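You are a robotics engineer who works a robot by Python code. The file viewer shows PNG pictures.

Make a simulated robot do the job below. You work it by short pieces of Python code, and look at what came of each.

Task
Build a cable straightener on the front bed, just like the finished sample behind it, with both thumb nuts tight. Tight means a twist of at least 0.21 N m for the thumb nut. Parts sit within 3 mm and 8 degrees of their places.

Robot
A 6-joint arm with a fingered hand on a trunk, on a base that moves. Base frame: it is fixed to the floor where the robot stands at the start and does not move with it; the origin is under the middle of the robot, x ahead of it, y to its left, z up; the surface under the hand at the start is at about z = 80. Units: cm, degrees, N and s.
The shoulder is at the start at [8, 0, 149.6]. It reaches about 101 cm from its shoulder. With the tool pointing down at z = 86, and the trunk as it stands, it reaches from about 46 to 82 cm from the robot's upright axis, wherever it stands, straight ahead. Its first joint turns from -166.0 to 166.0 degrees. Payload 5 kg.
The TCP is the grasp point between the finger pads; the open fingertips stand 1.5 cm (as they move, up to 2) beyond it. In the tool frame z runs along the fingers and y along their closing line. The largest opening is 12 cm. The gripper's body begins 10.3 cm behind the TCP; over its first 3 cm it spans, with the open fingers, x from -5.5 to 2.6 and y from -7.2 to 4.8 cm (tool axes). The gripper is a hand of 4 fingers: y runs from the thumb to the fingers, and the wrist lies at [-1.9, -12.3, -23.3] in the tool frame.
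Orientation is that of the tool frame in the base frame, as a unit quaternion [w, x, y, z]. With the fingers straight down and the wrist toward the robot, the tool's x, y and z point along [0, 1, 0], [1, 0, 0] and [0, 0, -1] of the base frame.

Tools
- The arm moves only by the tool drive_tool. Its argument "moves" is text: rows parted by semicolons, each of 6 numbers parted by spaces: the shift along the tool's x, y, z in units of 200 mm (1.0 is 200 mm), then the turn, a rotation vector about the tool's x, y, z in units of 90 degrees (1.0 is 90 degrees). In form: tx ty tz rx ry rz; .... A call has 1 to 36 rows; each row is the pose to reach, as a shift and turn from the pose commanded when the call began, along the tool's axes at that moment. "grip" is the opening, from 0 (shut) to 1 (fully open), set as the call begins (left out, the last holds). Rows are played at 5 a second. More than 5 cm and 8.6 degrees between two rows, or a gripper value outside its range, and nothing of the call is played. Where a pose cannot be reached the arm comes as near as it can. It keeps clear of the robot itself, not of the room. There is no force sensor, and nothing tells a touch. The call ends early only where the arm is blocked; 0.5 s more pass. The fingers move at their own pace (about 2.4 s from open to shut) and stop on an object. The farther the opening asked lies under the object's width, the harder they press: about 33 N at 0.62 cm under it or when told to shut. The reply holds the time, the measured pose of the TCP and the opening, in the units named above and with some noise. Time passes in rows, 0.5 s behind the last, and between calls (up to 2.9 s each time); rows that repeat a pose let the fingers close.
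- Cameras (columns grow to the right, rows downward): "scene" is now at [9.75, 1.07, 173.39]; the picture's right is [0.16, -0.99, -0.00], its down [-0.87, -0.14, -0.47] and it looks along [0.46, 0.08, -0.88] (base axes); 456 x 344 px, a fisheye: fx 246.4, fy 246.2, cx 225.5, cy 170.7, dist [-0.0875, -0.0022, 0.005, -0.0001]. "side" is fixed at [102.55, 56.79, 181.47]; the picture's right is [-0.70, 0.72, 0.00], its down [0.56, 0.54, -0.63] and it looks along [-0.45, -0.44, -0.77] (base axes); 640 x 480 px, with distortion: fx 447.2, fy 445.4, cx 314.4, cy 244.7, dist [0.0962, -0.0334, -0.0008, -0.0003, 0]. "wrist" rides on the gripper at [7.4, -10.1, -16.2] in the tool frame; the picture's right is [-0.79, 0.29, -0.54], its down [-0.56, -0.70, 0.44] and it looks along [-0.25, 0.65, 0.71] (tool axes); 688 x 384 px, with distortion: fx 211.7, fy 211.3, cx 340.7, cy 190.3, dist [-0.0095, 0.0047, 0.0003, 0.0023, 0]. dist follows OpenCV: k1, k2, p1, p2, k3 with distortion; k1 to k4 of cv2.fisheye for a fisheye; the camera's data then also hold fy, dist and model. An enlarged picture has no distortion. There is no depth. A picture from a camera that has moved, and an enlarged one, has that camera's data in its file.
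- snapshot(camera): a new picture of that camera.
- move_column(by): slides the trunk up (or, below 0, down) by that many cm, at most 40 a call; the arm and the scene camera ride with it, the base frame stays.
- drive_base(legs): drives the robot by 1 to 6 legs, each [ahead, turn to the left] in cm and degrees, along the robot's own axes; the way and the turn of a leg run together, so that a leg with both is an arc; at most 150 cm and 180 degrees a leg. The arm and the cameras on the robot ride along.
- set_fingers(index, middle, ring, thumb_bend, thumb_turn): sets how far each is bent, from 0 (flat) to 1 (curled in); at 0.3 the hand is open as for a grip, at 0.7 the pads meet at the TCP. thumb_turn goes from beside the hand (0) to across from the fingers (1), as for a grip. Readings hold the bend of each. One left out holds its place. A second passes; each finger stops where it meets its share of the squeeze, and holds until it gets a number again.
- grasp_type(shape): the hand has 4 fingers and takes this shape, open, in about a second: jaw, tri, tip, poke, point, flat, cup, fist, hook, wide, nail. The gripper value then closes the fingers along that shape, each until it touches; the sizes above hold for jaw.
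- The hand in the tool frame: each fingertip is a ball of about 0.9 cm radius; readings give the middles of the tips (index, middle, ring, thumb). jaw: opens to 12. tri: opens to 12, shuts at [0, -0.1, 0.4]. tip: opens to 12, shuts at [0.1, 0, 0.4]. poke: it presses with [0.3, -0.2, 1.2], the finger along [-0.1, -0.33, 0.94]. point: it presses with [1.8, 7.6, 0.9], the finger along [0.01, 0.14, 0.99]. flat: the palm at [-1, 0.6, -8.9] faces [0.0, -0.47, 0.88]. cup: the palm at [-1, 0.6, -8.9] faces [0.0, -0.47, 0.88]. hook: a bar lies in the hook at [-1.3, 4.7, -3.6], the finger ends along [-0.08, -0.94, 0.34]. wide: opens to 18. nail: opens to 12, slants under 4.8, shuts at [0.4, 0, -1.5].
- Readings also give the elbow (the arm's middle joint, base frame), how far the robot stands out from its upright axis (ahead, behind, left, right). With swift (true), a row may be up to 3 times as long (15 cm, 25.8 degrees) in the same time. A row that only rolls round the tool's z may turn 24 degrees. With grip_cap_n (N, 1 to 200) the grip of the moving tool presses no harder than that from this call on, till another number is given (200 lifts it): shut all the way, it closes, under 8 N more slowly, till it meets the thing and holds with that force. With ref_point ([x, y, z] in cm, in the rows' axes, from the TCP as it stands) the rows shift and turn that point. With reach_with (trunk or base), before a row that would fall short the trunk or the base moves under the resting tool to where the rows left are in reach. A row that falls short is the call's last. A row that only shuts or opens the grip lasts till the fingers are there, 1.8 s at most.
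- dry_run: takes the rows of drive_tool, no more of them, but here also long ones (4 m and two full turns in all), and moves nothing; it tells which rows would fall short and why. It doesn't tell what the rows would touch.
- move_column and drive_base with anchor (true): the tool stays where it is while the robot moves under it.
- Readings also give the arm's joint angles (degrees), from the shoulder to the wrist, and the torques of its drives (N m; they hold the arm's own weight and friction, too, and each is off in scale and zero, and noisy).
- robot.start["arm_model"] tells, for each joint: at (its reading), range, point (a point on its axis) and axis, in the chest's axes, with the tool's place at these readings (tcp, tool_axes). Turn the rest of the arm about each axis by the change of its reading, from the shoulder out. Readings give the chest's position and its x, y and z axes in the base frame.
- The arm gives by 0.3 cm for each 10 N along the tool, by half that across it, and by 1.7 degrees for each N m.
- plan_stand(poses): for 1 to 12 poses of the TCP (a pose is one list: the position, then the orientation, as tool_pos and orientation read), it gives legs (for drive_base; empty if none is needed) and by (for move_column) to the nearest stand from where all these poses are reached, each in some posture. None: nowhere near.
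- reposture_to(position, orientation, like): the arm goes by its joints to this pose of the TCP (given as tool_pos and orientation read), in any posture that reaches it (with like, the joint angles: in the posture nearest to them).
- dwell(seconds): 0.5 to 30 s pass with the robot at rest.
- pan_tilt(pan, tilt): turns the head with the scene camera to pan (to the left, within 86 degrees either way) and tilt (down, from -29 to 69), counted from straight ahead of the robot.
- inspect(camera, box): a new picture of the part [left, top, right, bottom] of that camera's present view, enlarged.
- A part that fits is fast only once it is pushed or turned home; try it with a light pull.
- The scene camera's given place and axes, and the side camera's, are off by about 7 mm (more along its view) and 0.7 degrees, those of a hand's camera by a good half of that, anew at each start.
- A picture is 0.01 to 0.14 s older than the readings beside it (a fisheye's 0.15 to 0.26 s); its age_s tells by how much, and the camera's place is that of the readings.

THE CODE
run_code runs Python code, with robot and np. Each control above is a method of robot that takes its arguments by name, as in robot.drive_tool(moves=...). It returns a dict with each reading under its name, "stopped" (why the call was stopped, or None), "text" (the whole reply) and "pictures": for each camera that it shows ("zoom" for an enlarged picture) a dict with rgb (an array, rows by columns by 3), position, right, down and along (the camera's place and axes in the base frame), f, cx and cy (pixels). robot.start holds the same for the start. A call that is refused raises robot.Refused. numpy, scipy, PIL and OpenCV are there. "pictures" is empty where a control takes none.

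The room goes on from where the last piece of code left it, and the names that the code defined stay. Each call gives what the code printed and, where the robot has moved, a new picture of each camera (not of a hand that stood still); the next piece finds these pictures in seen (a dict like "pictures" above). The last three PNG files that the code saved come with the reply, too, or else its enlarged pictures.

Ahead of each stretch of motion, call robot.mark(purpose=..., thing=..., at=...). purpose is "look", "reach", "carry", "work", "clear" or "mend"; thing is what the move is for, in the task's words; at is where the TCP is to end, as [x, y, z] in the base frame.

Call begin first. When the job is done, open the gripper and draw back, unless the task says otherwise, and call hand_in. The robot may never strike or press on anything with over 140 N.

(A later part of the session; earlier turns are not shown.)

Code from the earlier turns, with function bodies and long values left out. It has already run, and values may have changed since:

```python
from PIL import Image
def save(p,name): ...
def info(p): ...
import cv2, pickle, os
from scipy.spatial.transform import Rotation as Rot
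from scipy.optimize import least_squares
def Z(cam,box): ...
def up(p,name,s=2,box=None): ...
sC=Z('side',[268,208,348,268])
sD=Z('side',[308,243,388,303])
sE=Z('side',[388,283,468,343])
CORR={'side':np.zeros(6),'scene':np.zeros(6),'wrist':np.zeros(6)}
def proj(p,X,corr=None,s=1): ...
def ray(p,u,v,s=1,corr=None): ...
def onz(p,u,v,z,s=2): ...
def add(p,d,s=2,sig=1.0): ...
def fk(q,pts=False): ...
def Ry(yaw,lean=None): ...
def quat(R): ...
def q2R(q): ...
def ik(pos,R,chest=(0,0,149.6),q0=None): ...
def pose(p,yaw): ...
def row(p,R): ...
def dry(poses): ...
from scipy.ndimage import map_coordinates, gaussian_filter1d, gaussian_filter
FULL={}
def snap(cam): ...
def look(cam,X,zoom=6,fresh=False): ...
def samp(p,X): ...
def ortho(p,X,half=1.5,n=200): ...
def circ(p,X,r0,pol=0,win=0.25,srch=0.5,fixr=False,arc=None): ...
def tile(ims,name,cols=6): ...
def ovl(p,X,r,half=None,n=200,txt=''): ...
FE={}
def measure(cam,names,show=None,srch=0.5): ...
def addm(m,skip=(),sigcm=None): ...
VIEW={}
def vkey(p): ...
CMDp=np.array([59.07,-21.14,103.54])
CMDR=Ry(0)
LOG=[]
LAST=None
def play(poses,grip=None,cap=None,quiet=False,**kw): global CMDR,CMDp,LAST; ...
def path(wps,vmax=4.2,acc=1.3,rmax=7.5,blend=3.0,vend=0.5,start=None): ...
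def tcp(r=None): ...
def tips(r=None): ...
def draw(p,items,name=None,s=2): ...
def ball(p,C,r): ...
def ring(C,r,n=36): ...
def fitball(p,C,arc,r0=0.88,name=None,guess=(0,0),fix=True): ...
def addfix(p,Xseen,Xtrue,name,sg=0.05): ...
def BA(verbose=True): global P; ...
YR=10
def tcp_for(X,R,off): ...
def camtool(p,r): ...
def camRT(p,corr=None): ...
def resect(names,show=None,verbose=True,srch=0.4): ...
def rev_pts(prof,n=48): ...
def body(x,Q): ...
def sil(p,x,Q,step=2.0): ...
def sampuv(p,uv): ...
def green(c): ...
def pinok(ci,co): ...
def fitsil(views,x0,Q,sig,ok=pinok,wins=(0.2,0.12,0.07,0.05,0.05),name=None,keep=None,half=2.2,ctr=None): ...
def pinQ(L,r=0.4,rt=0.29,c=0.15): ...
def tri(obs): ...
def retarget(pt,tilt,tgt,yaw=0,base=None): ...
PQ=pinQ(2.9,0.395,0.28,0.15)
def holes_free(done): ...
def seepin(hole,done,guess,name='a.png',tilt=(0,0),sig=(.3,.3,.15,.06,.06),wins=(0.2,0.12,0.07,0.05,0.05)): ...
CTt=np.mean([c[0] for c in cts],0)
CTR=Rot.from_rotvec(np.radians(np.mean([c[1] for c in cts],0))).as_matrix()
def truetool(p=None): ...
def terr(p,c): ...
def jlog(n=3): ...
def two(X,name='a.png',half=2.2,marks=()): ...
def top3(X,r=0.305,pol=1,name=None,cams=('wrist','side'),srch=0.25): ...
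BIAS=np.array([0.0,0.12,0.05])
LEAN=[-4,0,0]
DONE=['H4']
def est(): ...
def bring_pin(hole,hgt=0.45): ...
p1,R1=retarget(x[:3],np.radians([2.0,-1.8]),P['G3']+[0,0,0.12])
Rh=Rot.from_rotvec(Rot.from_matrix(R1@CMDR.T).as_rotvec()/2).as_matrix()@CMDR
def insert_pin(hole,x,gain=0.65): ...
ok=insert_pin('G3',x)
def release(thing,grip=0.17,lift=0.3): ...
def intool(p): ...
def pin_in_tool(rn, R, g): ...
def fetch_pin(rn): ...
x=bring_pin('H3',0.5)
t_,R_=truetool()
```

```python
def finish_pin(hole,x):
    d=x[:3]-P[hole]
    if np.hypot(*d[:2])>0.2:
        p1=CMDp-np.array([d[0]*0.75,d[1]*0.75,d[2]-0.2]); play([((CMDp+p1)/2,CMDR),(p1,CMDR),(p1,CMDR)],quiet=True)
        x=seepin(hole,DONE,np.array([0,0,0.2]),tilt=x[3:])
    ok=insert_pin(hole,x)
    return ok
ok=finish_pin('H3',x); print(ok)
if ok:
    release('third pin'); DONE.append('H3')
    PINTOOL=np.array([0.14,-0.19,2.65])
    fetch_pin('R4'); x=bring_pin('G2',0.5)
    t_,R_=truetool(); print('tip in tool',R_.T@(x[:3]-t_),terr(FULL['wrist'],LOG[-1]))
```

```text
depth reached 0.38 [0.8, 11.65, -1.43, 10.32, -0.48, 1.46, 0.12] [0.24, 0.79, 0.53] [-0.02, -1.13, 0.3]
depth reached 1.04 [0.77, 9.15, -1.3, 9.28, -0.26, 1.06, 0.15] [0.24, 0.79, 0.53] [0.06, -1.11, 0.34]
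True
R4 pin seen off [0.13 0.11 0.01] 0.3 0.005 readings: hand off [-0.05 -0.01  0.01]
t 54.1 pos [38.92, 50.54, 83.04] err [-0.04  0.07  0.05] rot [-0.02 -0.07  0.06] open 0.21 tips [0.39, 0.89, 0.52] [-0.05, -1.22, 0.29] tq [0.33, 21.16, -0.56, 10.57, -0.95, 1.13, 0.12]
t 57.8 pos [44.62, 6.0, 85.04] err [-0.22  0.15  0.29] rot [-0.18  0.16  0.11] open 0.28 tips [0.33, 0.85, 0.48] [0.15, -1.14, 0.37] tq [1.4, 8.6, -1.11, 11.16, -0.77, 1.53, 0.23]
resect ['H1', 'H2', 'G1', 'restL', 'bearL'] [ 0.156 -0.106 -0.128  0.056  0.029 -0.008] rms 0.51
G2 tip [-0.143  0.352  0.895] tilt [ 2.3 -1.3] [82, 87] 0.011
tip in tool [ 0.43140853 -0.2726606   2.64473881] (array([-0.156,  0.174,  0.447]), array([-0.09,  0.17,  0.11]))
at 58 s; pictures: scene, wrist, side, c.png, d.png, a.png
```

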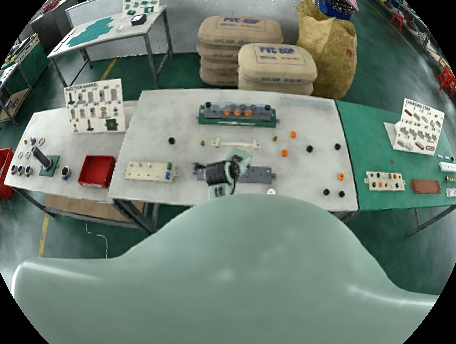

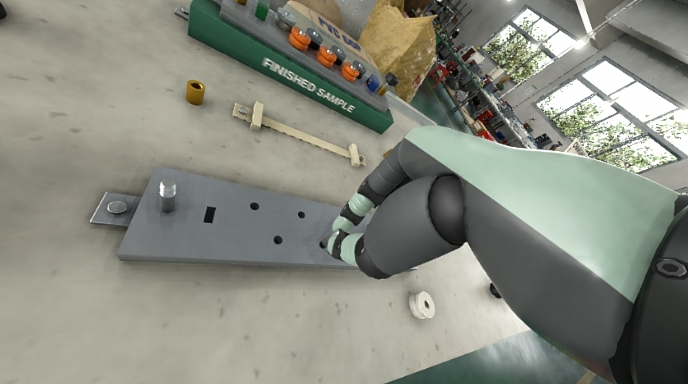

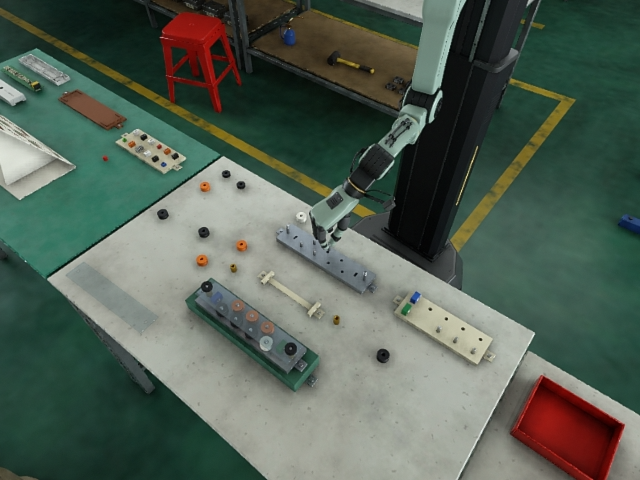

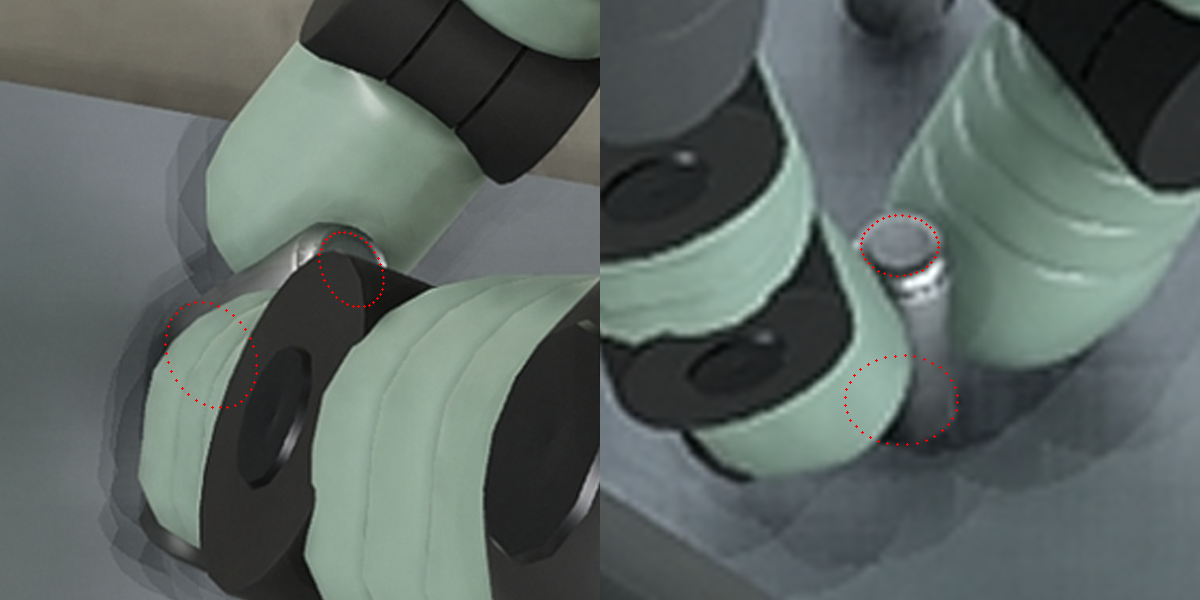

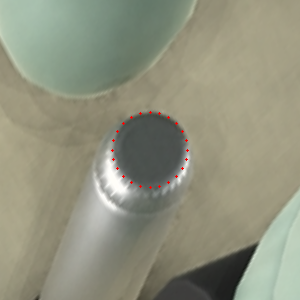

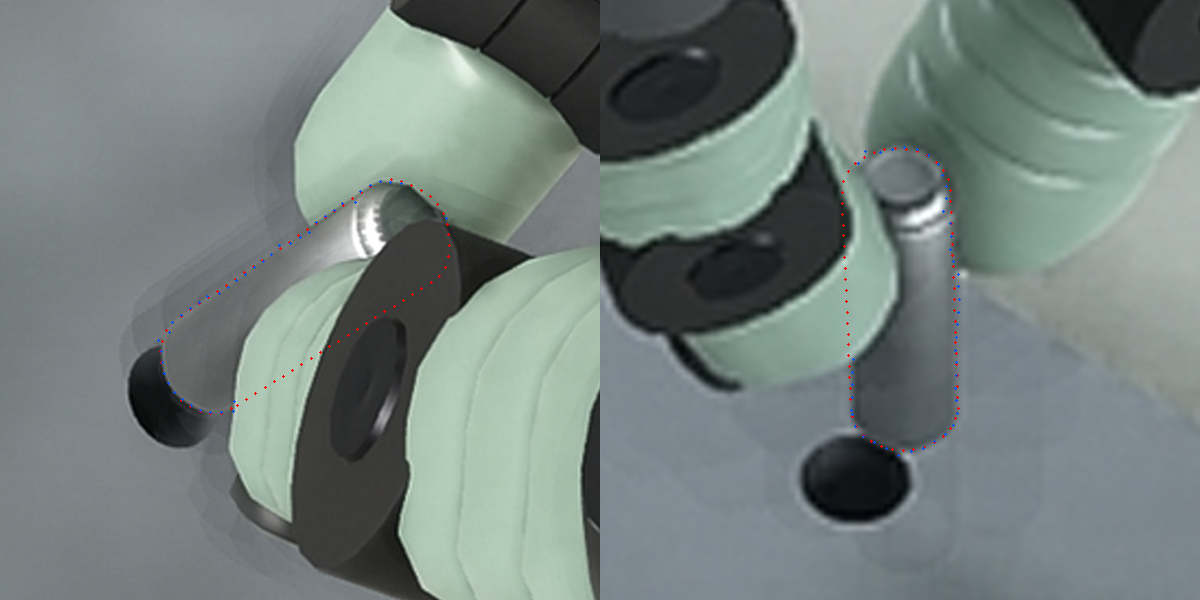

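```python
jlog(1)
p1=CMDp+[0.03,-0.27,-0.25]; play([((CMDp+p1)/2,CMDR),(p1,CMDR),(p1,CMDR)])
x=seepin('G2',DONE,np.array([0,0,0.3]),tilt=x[3:],sig=(.3,.3,.3,.06,.06),wins=(0.25,0.15,0.08,0.05,0.05))
t_,R_=truetool(); print('tip in tool',R_.T@(x[:3]-t_),terr(FULL['wrist'],LOG[-1])); jlog(1)
```

```text
dq [ 44.66 -28.86  39.91   9.36  -2.7  -19.6 ] err [-0.37 -0.04  0.53 -0.09 -0.79 -0.06]
t 58.7 pos [44.77, 5.54, 84.67] err [-0.1  -0.04  0.17] rot [-0.18  0.16  0.11] open 0.38 tips [0.33, 0.85, 0.48] [0.15, -1.14, 0.37] tq [1.2, 9.71, -1.25, 10.72, -0.56, 1.51, 0.18]
resect ['H1', 'H2', 'G1', 'restL', 'bearL'] [-0.061  0.15  -0.06   0.047 -0.    -0.033] rms 0.84
G2 tip [0.083 0.07  0.353] tilt [-1.2 -2.6] [83, 75] 0.0176
tip in tool [ 0.60908312 -0.11571543  2.65695496] (array([-0.166,  0.049,  0.156]), array([-0.1 ,  0.24,  0.02]))
dq [ 0.48 -0.09 -0.33  0.2   0.57 -0.28] err [-0.14 -0.15  0.36 -0.09 -0.37 -0.09]
at 59 s; pictures: scene, wrist, side, a.png
```

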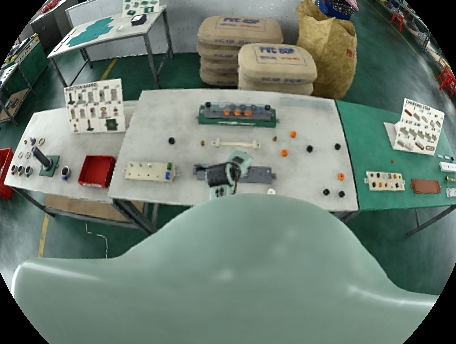

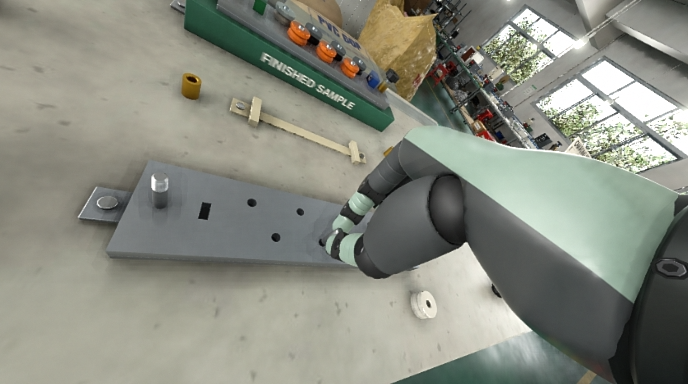

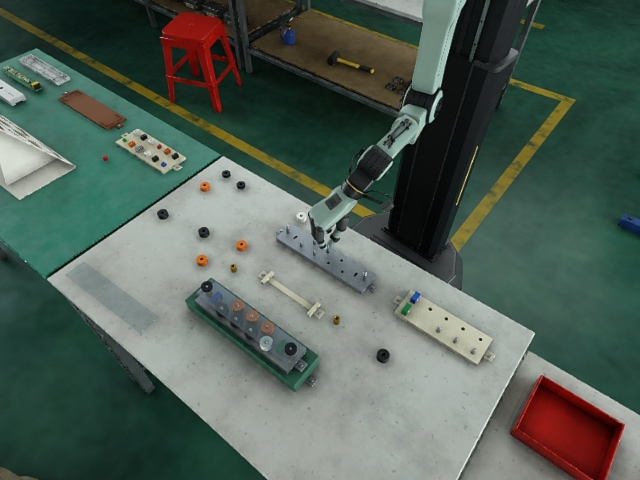

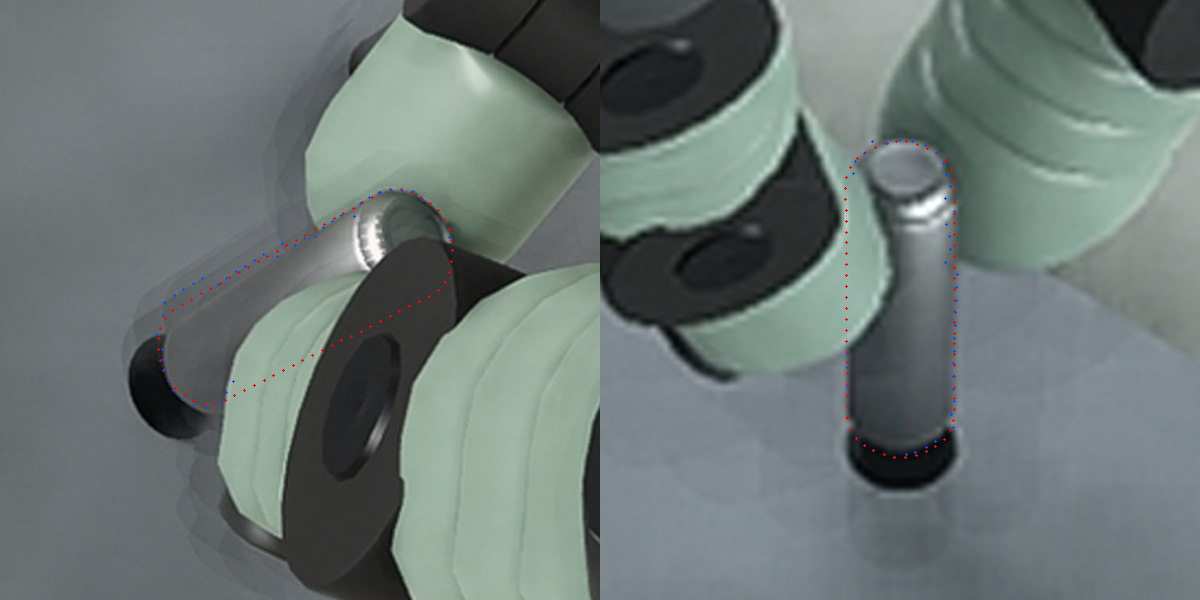

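```python
x=seepin('G2',DONE,np.array([-0.02,-0.02,0.42]),tilt=np.radians([1,-1]),sig=(.3,.3,.3,.06,.06),wins=(0.07,0.05,0.05,0.04))
t_,R_=truetool(); print('tip in tool',R_.T@(x[:3]-t_))
```

```text
resect ['H1', 'H2', 'G1', 'restL', 'bearL'] [-0.061  0.15  -0.06   0.046  0.    -0.032] rms 0.84
G2 tip [-0.001  0.001  0.335] tilt [ 0.9 -1.3] [79, 72] 0.0103
tip in tool [ 0.51629132 -0.17229769  2.67052003]
at 59 s; pictures: a.png
```

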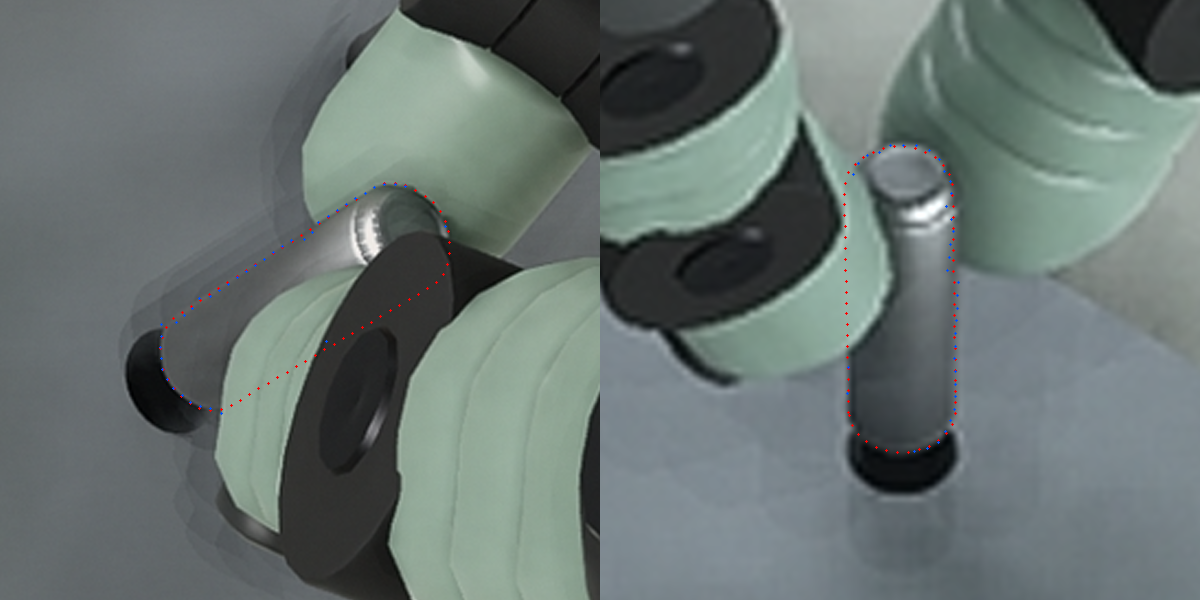

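```python
x2=x.copy(); x2[:3]+=CMDR@[0.06,0,0]
ok=insert_pin('G2',x2); print(ok,LAST['opening'])
```

```text
depth reached 0.45 [1.24, 8.9, -1.3, 10.86, -0.75, 1.53, 0.23] [0.33, 0.85, 0.48] [0.15, -1.14, 0.37]
depth reached 1.09 [1.26, 6.93, -0.83, 7.72, -0.25, 1.12, 0.02] [0.41, 0.82, 0.5] [0.15, -1.14, 0.37]
True 0.21
at 61 s; pictures: scene, wrist, side, b.png, c.png
```

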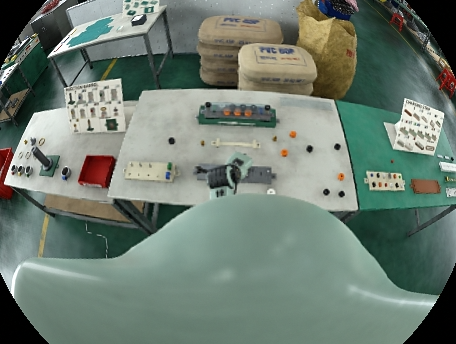

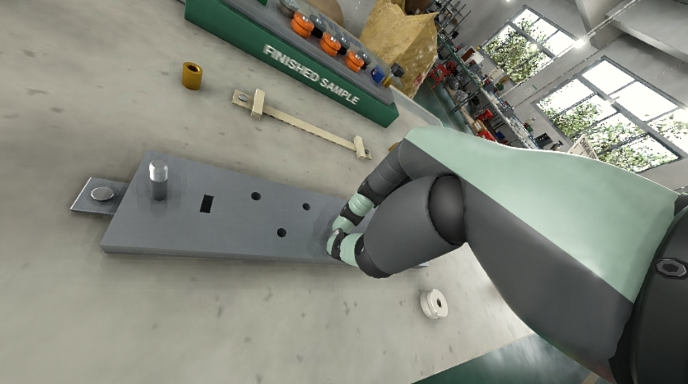

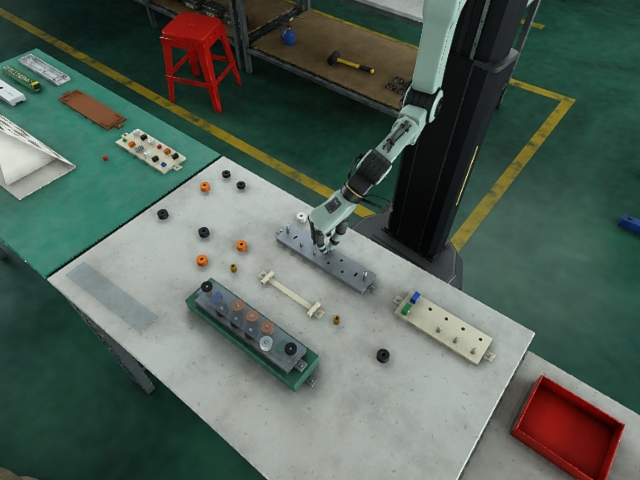

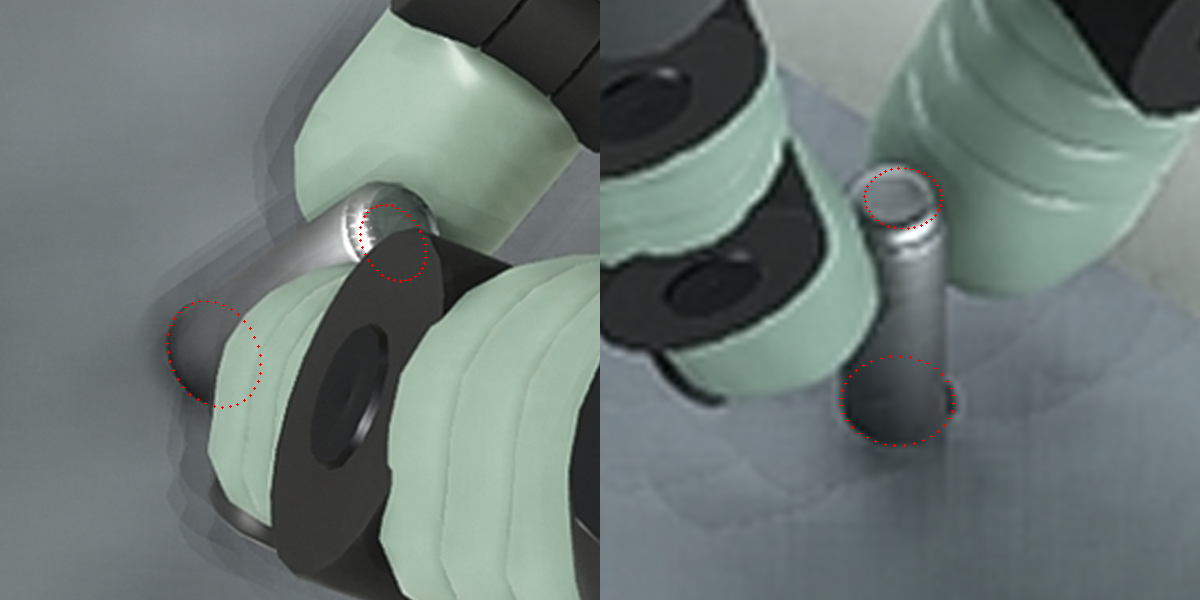

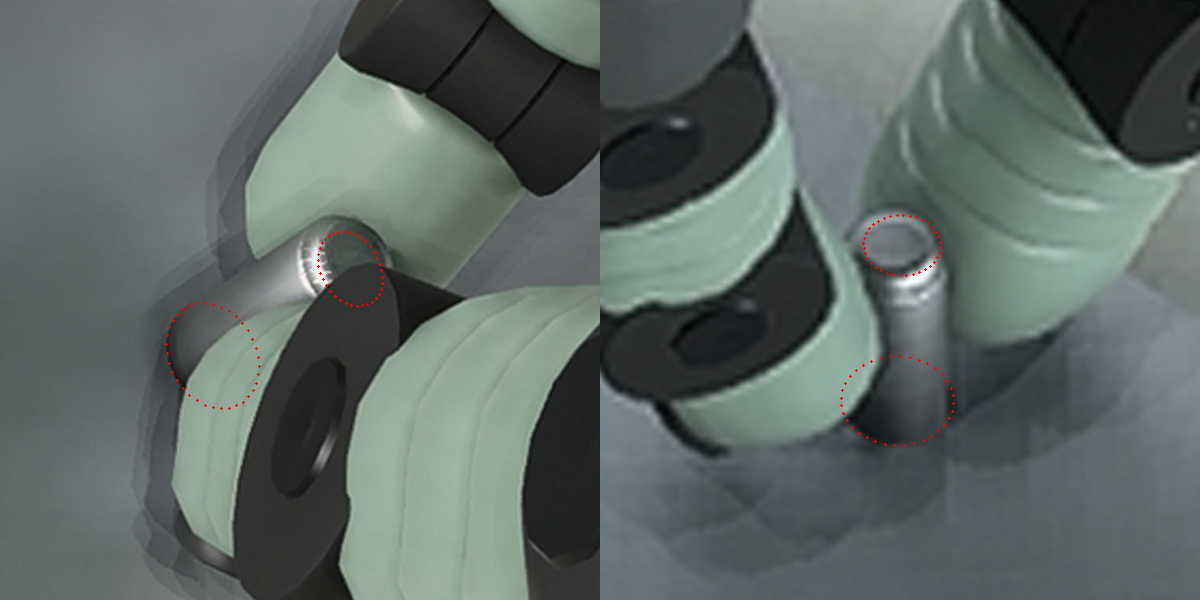

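```python
ANG=np.arctan2(*(P['H1']-P['H4'])[[0,1]]*[-1,1]); print('bed angle',np.degrees(ANG))
def axes(a): return np.array([np.cos(a),np.sin(a),0]),np.array([-np.sin(a),np.cos(a),0])
BX,BY=axes(ANG)
def rect(p,X,a,hx,hy,pol=1,wins=(0.25,0.1,0.06),fix=False,sides=(0,1,2,3)):
    X=np.array(X,float); prm=np.array([X[0],X[1],a,hx,hy])
    for w in wins:
        ex,ey=axes(prm[2]); C=np.array([prm[0],prm[1],X[2]]); E=[]
        for k,(n,t,h,l) in enumerate([(ex,ey,prm[3],prm[4]),(-ex,ey,prm[3],prm[4]),(ey,ex,prm[4],prm[3]),(-ey,ex,prm[4],prm[3])]):
            if k not in sides: continue
            s=np.linspace(-l*0.8,l*0.8,max(8,min(60,int(l*20)))); o=np.arange(-w-0.03,w+0.03,0.005)
            S=gaussian_filter1d(samp(p,C+s[:,None,None]*t+(h+o[None,:,None])*n),3,axis=1); d=S[:,2:]-S[:,:-2]
            G=np.linalg.norm(d,axis=-1) if pol==0 else pol*d.mean(-1); j=np.argmax(G[:,5:-5],1)+6
            E+=[(k,(C+si*t+(h+o[ji])*n)[:2]) for si,ji in zip(s,j)]
        K=np.array([e[0] for e in E]); Q=np.array([e[1] for e in E]); p0=prm.copy()
        def res(z):
            ex,ey=axes(z[2]); u=(Q-z[:2])@ex[:2]; v=(Q-z[:2])@ey[:2]
            r=np.where(K==0,u-z[3],np.where(K==1,-u-z[3],np.where(K==2,v-z[4],-v-z[4])))
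            return np.concatenate([r,(z-p0)*0.001,(z[3:]-[hx,hy])*(30 if fix else 0.001)])
        s=least_squares(res,prm,loss='cauchy',f_scale=0.015); prm=s.x
    return np.array([prm[0],prm[1],X[2]]),prm[2],prm[3],prm[4],np.median(np.abs(s.fun[:len(K)]))
def rectpts(X,a,hx,hy,n=12):
    ex,ey=axes(a); s=np.linspace(-1,1,n)[:,None]
    return np.concatenate([X+hx*ex+s*hy*ey,X-hx*ex+s*hy*ey,X+hy*ey+s*hx*ex,X-hy*ey+s*hx*ex])
def ovp(p,X,pts,half=1.5,n=300,txt=''):
    m=np.ascontiguousarray(ortho(p,X,half,n))
    for q in pts: cv2.circle(m,(int(round(n/2-.5-(q[1]-X[1])/half*(n-1)/2)),int(round(n/2-.5-(q[0]-X[0])/half*(n-1)/2))),1,(255,0,0),-1)
    cv2.putText(m,txt,(3,14),0,0.5,(255,255,0),1); return m
zb=P['H2'][2]; ims=[]
P['SL']=onz(sD,762,502,zb); P['SR']=onz(sC,438,471,zb)
for n,p in [('SL',sD),('SR',sC),('SL',look('wrist',P['SL']))]:
    X,a,hx,hy,e=rect(p,P[n],ANG,0.7,0.3); print(n,p['cam'],np.round(X,3),round(np.degrees(a),2),round(hx,3),round(hy,3),round(e,4)); ims.append(ovp(p,X,rectpts(X,a,hx,hy)))
    if p['cam']=='side': P[n]=X
tile(ims,'a.png')
BC=(P['SL']+P['SR'])/2
for n in ['SL','SR','studL','studR','bearL','bearR','H1','H2','H3','H4','G1','G2','G3']: print(n,np.round([(P[n]-BC)@BX,(P[n]-BC)@BY,P[n][2]-zb],3))
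```

```text
bed angle 5.50428325135117
SL side [45.357 16.793 81.648] 5.53 0.72 0.32 0.0036
SR side [47.398 -4.281 81.648] 5.52 0.717 0.32 0.0026
SL wrist [45.354 16.785 81.648] 5.52 0.721 0.322 0.0002
SL [-5.0000e-03  1.0586e+01  0.0000e+00]
SR [ 5.0000e-03 -1.0586e+01  0.0000e+00]
studL [-0.017 13.389  3.656]
studR [ -0.033 -13.378   3.656]
bearL [-1.1000e-02  1.6183e+01 -1.0420e+00]
bearR [ -0.022 -16.218  -1.042]
H1 [1.492e+00 7.189e+00 1.000e-03]
H2 [1.495 2.395 0.   ]
H3 [ 1.491 -2.403 -0.003]
H4 [ 1.492e+00 -7.191e+00 -1.000e-03]
G1 [-1.500e+00  4.792e+00  2.000e-03]
G2 [-1.501 -0.006 -0.   ]
G3 [-1.496e+00 -4.794e+00  2.000e-03]
at 61 s; pictures: a.png
```

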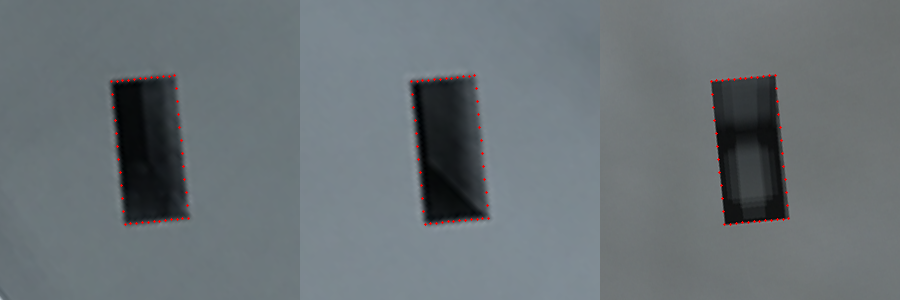

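```python
P['studL']=BC+13.39*BY+[0,0,3.65]; P['studR']=BC-13.39*BY+[0,0,3.65]
HID=lambda u,v:(u>322 and v>125+max(0,(400-u))*0.9 and v<300)
def resect(names,show=None,verbose=True,srch=0.4,extra=()):
    f=snap('wrist'); VIEW.pop(vkey(f),None); ob=[]; ims=[]
    for n in list(names)+[k for k in SLOTS if k not in names]:
        u,v=proj(f,P[n])
        if not(8<u<680 and 8<v<376) or (HID(u,v) and n not in extra): continue
        p=look('wrist',P[n])
        if n in('SL','SR'):
            X,a,hx,hy,e=rect(p,P[n],ANG,0.72,0.32,wins=(0.28,0.1,0.06)); ok=e<0.004 and abs(hx-.72)<.02 and abs(hy-.32)<.02; r=0.75
        else:
            X,r,e=circ(p,P[n],FE[n][0],FE[n][1],srch=srch)
            ok=e<(0.004 if n[0] in 'HGE' else 0.013) and abs(r-FE[n][0])<0.03
        ims.append(ovl(p,X,r,txt=n+('' if ok else ' no')))
        if ok: ob.append((p,n,proj(p,X),0.008 if n[0] in 'HGS' else 0.03))
    def res(c):
        r=[c[:3]/0.09,c[3:]/0.06]
        for p,n,uv,sg in ob:
            t,d=ray(p,*uv,corr=CORR['wrist']+c); X=t+d*(P[n][2]-t[2])/d[2]; r.append((X-P[n])[:2]/sg)
        return np.concatenate(r)
    s=least_squares(res,np.zeros(6),loss='soft_l1',f_scale=2)
    if ob: VIEW[vkey(f)]=s.x
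    if verbose: print('resect',[o[1] for o in ob],np.round(s.x,3),'rms',np.round(np.sqrt(np.mean(s.fun[6:]**2)),2) if ob else None)
    if show and ims: tile(ims,show)
    return ob
SLOTS=['SL','SR']
def seepin(hole,done,guess,name='a.png',tilt=(0,0),sig=(.3,.3,.3,.06,.06),wins=None):
    resect(holes_free(done)+['restL','restR','bearL'],extra=[hole])
    pw=look('wrist',P[hole]+[0,0,1.2],6); ps=look('side',P[hole]+[0,0,1.2],6); best=None
    for dd in [(0,0,0),(.12,0,0),(-.12,0,0),(0,.12,0),(0,-.12,0),(0,0,.15),(0,0,-.15),(.1,.25,0),(0,0,.3)]:
        x,sd,n,e=fitsil([pw,ps],[*(P[hole]+guess+dd),*tilt],PQ,sig,wins=(0.12,0.08,0.05,0.04))
        sc=sum(n)/(e+0.02)
        if best is None or sc>best[0]: best=(sc,x)
    x,sd,n,e=fitsil([pw,ps],best[1],PQ,sig,name=name,wins=(0.05,0.04))
    print(hole,'tip',np.round(x[:3]-P[hole],3),'tilt',np.round(np.degrees(x[3:]),1),n,round(e,4)); return x
def fetch_pin(rn):
    R=Ry(YR,LEAN); g=tcp_for(P[rn]+[0,0,-0.50],R,[-0.01,-0.12,0.40])
    robot.mark(purpose='reach',thing='pin in the rack',at=g.round(2).tolist())
    c=g-BIAS
    w=[(np.array([CMDp[0],CMDp[1],86.5]),CMDR),(np.array([CMDp[0]-1,min(CMDp[1]+5,16),89.0]),CMDR),(np.array([c[0]+0.3,c[1]-3,88.5]),R),(c+[0,0,2.2],R),(c,R)]
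    rows=path(w,blend=4,vend=0.2,acc=0.9); play(rows,quiet=True)
    d,r,e,im=pin_in_tool(rn,R,g); d=d+[-0.01,-0.12,0]; print(rn,'pin in tool',np.round(d,2),round(r,3),round(e,3),'readings: hand off',np.round(R.T@(est()[0]-g),2)); Image.fromarray(im).save('d.png')
    if abs(d[0]-0.07)>0.14 and e<0.015: play([(CMDp+R@[(d[0]-0.07)*0.6,0,0],R)],quiet=True); print(' corrected')
    return play([(CMDp,CMDR)],grip=0,cap=15)
release('fourth pin',lift=0.3); DONE.append('G2')
PINTOOL=np.array([0.1,-0.19,2.65])
fetch_pin('R5'); x=bring_pin('H2',0.45)
t_,R_=truetool(); print('tip in tool',R_.T@(x[:3]-t_),terr(FULL['wrist'],LOG[-1]))
```

```text
R5 pin in tool [-0.08 -0.    0.01] 0.302 0.004 readings: hand off [-0.03  0.11  0.25]
 corrected
t 67.7 pos [44.26, 42.06, 82.91] err [ 0.03  0.08 -0.09] rot [-0.1   0.01 -0.26] open 0.5 tips [0.35, 0.79, 0.5] [-0.12, -1.28, 0.27] tq [1.22, 19.62, -1.09, 10.98, -0.79, 1.26, 0.17]
t 71.0 pos [47.48, 8.64, 84.64] err [-0.13  0.07 -0.06] rot [ 0.02 -0.11  0.21] open 0.35 tips [0.31, 0.78, 0.52] [-0.07, -1.23, 0.31] tq [0.41, 11.19, -1.25, 11.56, -0.72, 1.36, 0.26]
resect ['H1', 'H2', 'G1', 'restL', 'bearL', 'SL'] [ 0.187 -0.051 -0.026  0.017  0.042  0.004] rms 0.38
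H2 tip [-0.208  0.041  0.643] tilt [ 1.8 -1.7] [57, 79] 0.0124
tip in tool [ 0.1258344  -0.26931961  2.58292891] (array([-0.137,  0.11 ,  0.182]), array([-0.05,  0.01,  0.11]))
at 71 s; pictures: scene, wrist, side, d.png, a.png
```

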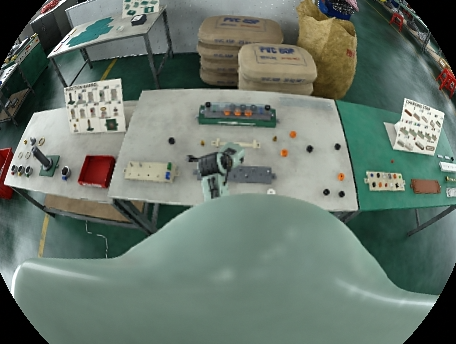

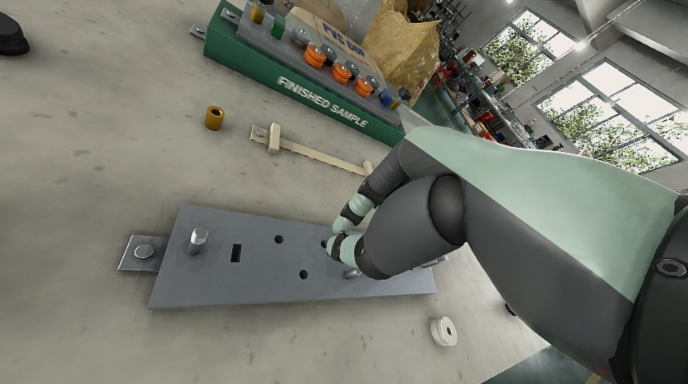

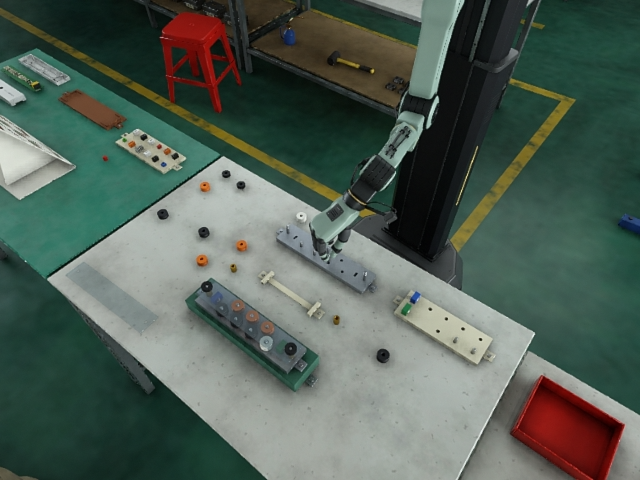

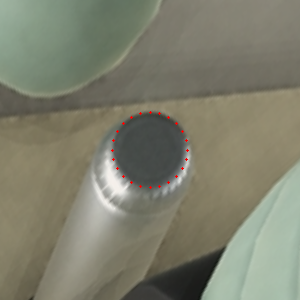

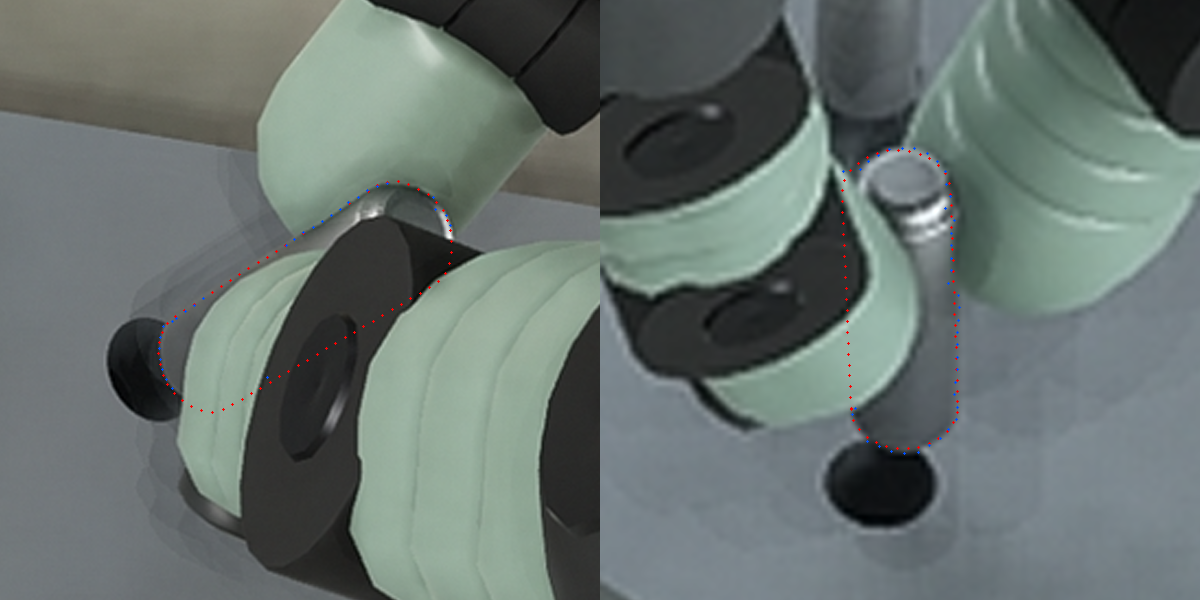

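```python
ok=finish_pin('H2',x); print(ok)
if ok:
    release('fifth pin'); DONE.append('H2')
    PINTOOL=np.array([0.12,-0.25,2.62])
    fetch_pin('R6'); x=bring_pin('G1',0.4)
    t_,R_=truetool(); print('tip in tool',R_.T@(x[:3]-t_),terr(FULL['wrist'],LOG[-1]))
```

```text
resect ['H1', 'H2', 'G1', 'restL', 'bearL', 'SL'] [ 0.029  0.161  0.017 -0.049  0.031 -0.021] rms 0.56
H2 tip [ 0.02  -0.086  0.146] tilt [ 1.  -1.9] [67, 66] 0.0101
depth reached 0.44 [0.02, 11.42, -0.69, 10.96, -0.76, 1.41, 0.18] [0.31, 0.78, 0.52] [-0.07, -1.23, 0.31]
depth reached 1.01 [1.69, 9.06, -1.4, 6.22, -0.31, 0.83, 0.08] [0.31, 0.78, 0.52] [-0.07, -1.23, 0.31]
True
R6 pin in tool [ 0.25 -0.15 -0.  ] 0.295 0.005 readings: hand off [-0.12 -0.05 -0.11]
 corrected
t 79.9 pos [43.57, 46.76, 83.1] err [-0.21  0.13  0.1 ] rot [-0.   -0.23 -0.1 ] open 0.25 tips [0.17, 0.99, 0.48] [0.02, -1.08, 0.35] tq [0.89, 20.69, -0.55, 10.99, -0.73, 1.33, 0.2]
t 83.3 pos [44.51, 10.66, 84.58] err [ 0.06  0.03 -0.05] rot [0.05 0.04 0.12] open 0.21 tips [0.17, 0.99, 0.48] [0.02, -1.08, 0.35] tq [0.37, 9.43, -0.87, 10.49, -0.86, 1.23, 0.18]
resect ['H1', 'G1', 'restL', 'bearL', 'SL'] [ 0.118 -0.06  -0.029  0.003  0.017 -0.031] rms 0.44
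G1 tip [ 0.145 -0.319  0.243] tilt [ 1.1 -0.3] [46, 64] 0.0112
tip in tool [-0.01491201 -0.12290315  2.76980694] (array([ 0.06 , -0.025,  0.034]), array([-0.  , -0.04,  0.19]))
at 83 s; pictures: scene, wrist, side, c.png, d.png, a.png
```

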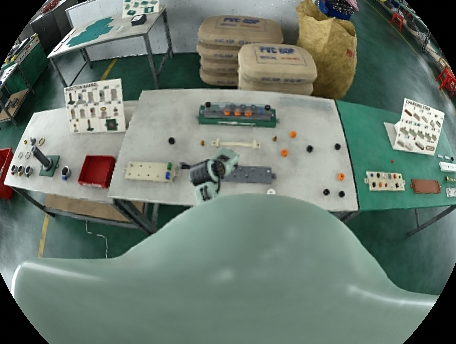

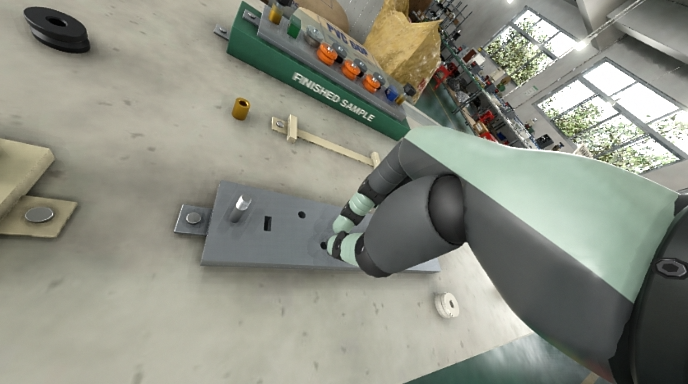

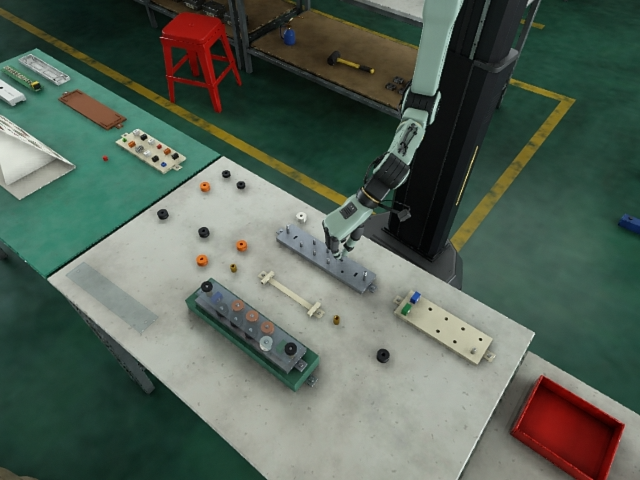

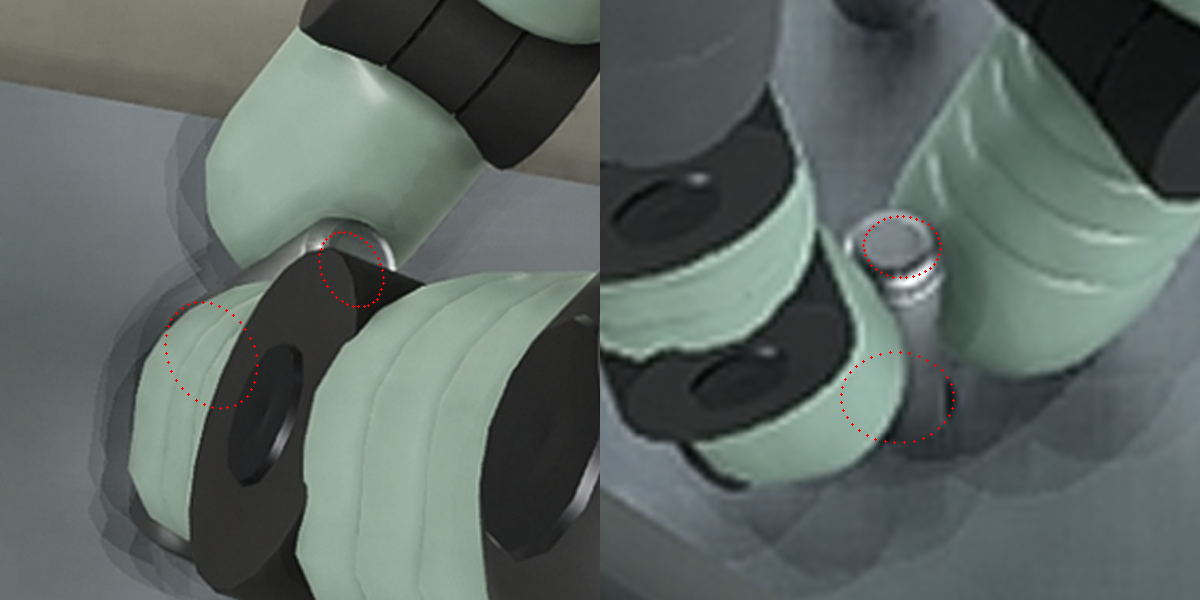

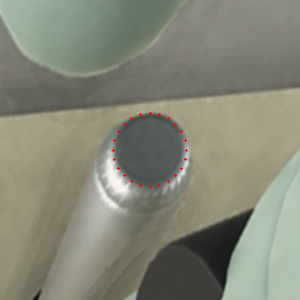

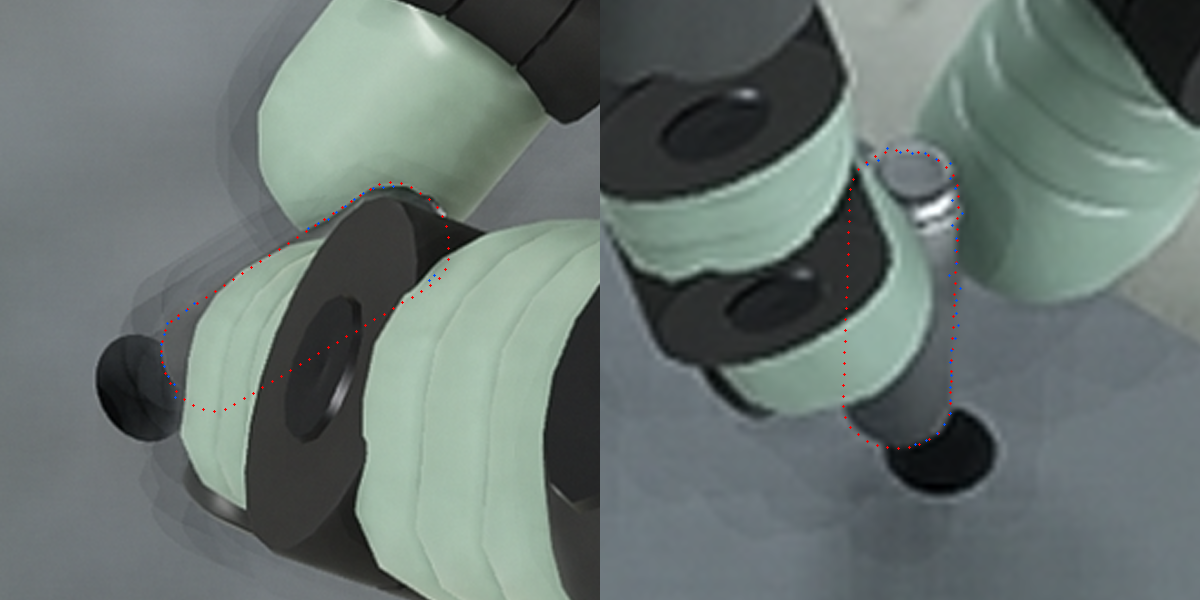

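```python
ok=finish_pin('G1',x); print(ok)
if ok:
    release('sixth pin'); DONE.append('G1')
    PINTOOL=np.array([0.09,-0.2,2.67])
    fetch_pin('R7'); x=bring_pin('H1',0.45)
    t_,R_=truetool(); print('tip in tool',R_.T@(x[:3]-t_),terr(FULL['wrist'],LOG[-1]))
```

```text
resect ['H1', 'G1', 'restL', 'bearL', 'SL'] [-0.115  0.089 -0.077 -0.004 -0.013 -0.006] rms 0.42
G1 tip [-0.031 -0.079  0.252] tilt [ 0.7 -1.3] [49, 67] 0.0112
depth reached 0.35 [0.98, 9.33, -1.04, 10.47, -0.78, 1.34, 0.15] [0.17, 0.99, 0.48] [0.02, -1.08, 0.35]
depth reached 1.07 [0.42, 7.81, -1.59, 9.37, -0.27, 0.87, 0.05] [0.17, 0.99, 0.48] [0.02, -1.08, 0.35]
True
R7 pin in tool [ 0.25 -0.21 -0.01] 0.298 0.005 readings: hand off [-0.13 -0.03 -0.1 ]
 corrected
t 92.7 pos [43.43, 51.04, 82.97] err [ 0.09 -0.05 -0.03] rot [ 0.04  0.18 -0.09] open 0.2 tips [0.16, 0.8, 0.41] [-0.19, -1.18, 0.27] tq [0.93, 23.19, -0.97, 10.48, -0.94, 1.09, 0.09]
t 96.3 pos [47.29, 13.4, 84.87] err [0.14 0.05 0.14] rot [-0.11  0.07  0.11] open 0.16 tips [0.23, 0.79, 0.49] [0.09, -1.24, 0.22] tq [0.28, 11.47, -1.11, 10.1, -0.94, 1.31, 0.15]
resect ['restL', 'bearL', 'SL'] [ 0.006  0.051 -0.094 -0.001 -0.006 -0.011] rms 0.49
H1 tip [-0.028 -0.034  0.561] tilt [ 3.9 -2. ] [61, 74] 0.0099
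tip in tool [ 0.14710673 -0.36390705  2.70558103] (array([ 0.109, -0.018,  0.208]), array([-0.09,  0.12, -0.11]))
at 96 s; pictures: scene, wrist, side, c.png, d.png, a.png
```

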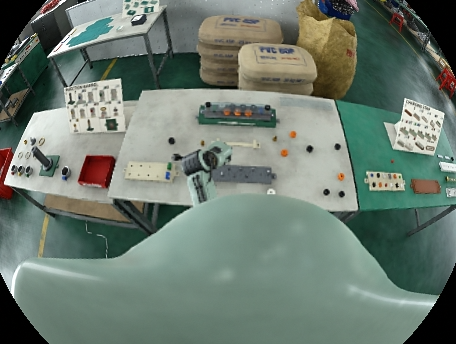

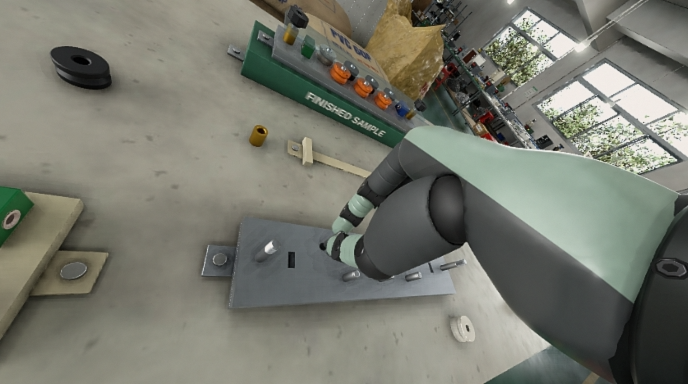

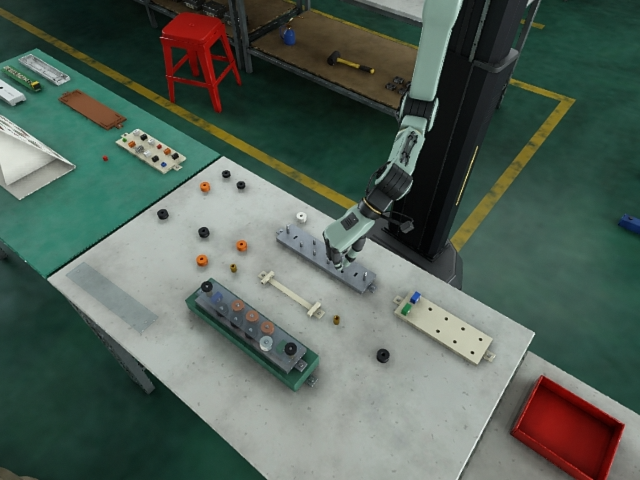

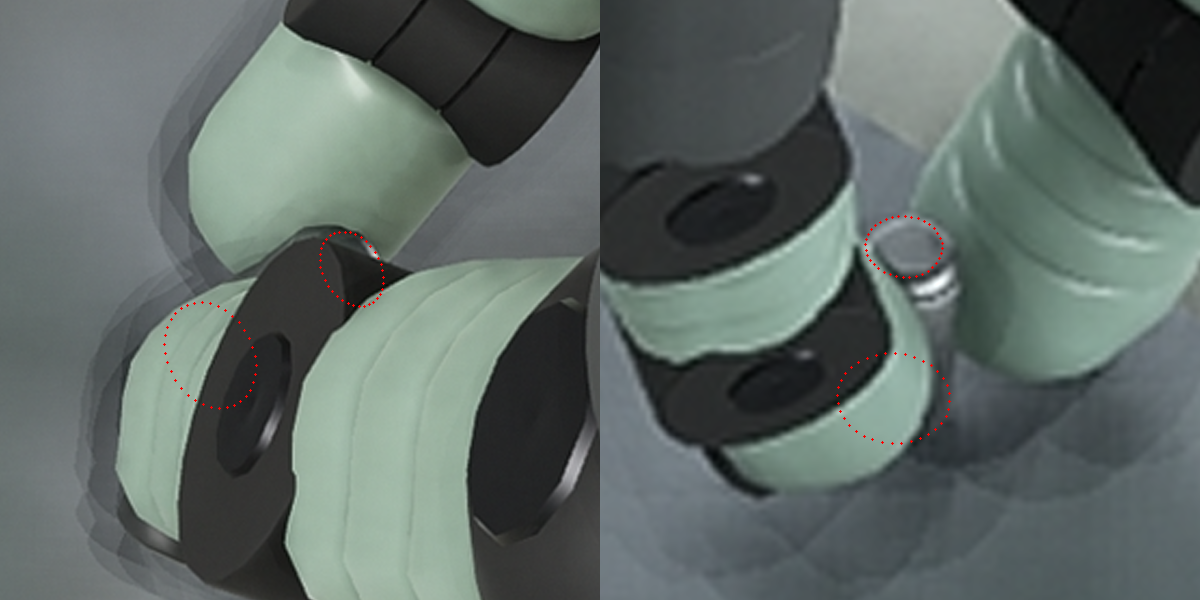

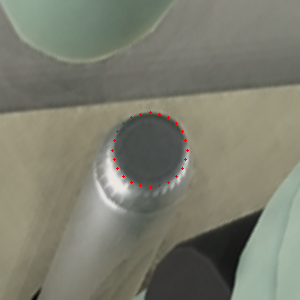

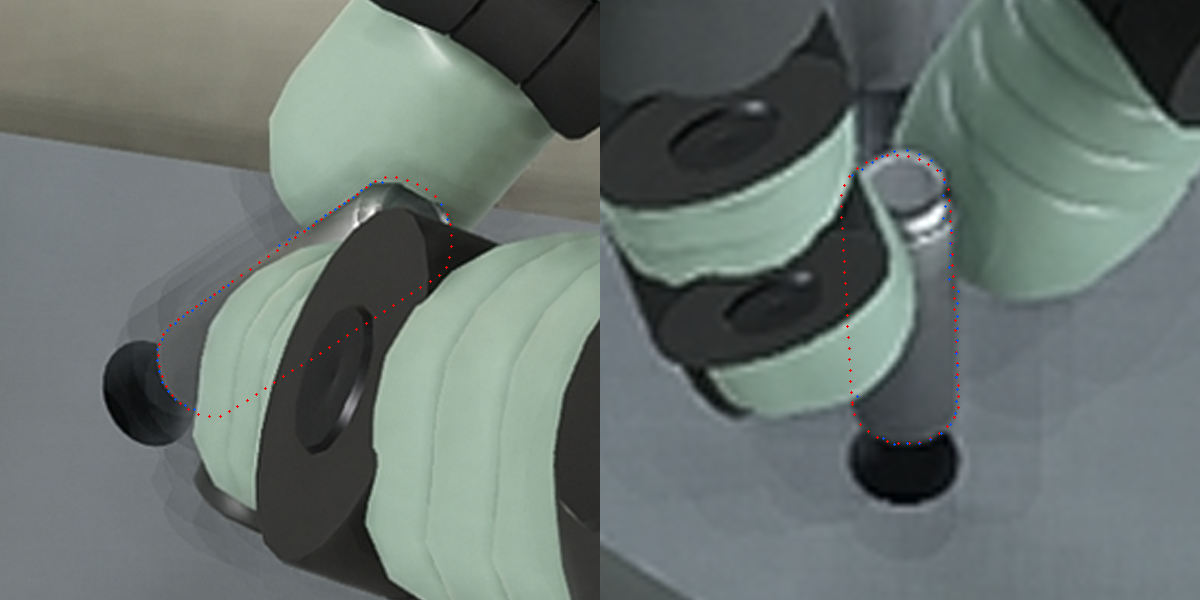

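```python
ok=insert_pin('H1',x); print(ok)
resect(['restL','bearL','rearR'])
Gg=onz(sE,310,395,82.9); Gb=onz(sE,452,208,82.9); print(Gg,Gb)
wG=look('wrist',Gg,5); up(wG,'a.png')
sG2=look('side',(Gg+Gb)/2,6); up(sG2,'b.png',4,box=[170,120,470,345])
```

```text
depth reached 0.12 [0.65, 8.07, -1.21, 6.87, 0.06, 0.48, 0.08] [0.23, 0.79, 0.49] [0.09, -1.24, 0.22]
False
resect ['restL', 'bearL', 'rearR', 'SL'] [-0.091  0.014 -0.023 -0.    -0.012 -0.004] rms 0.45
[44.94625786 33.20248375 82.9       ] [40.56015929 32.77634386 82.9       ]
at 97 s; pictures: scene, wrist, side, a.png, b.png
```

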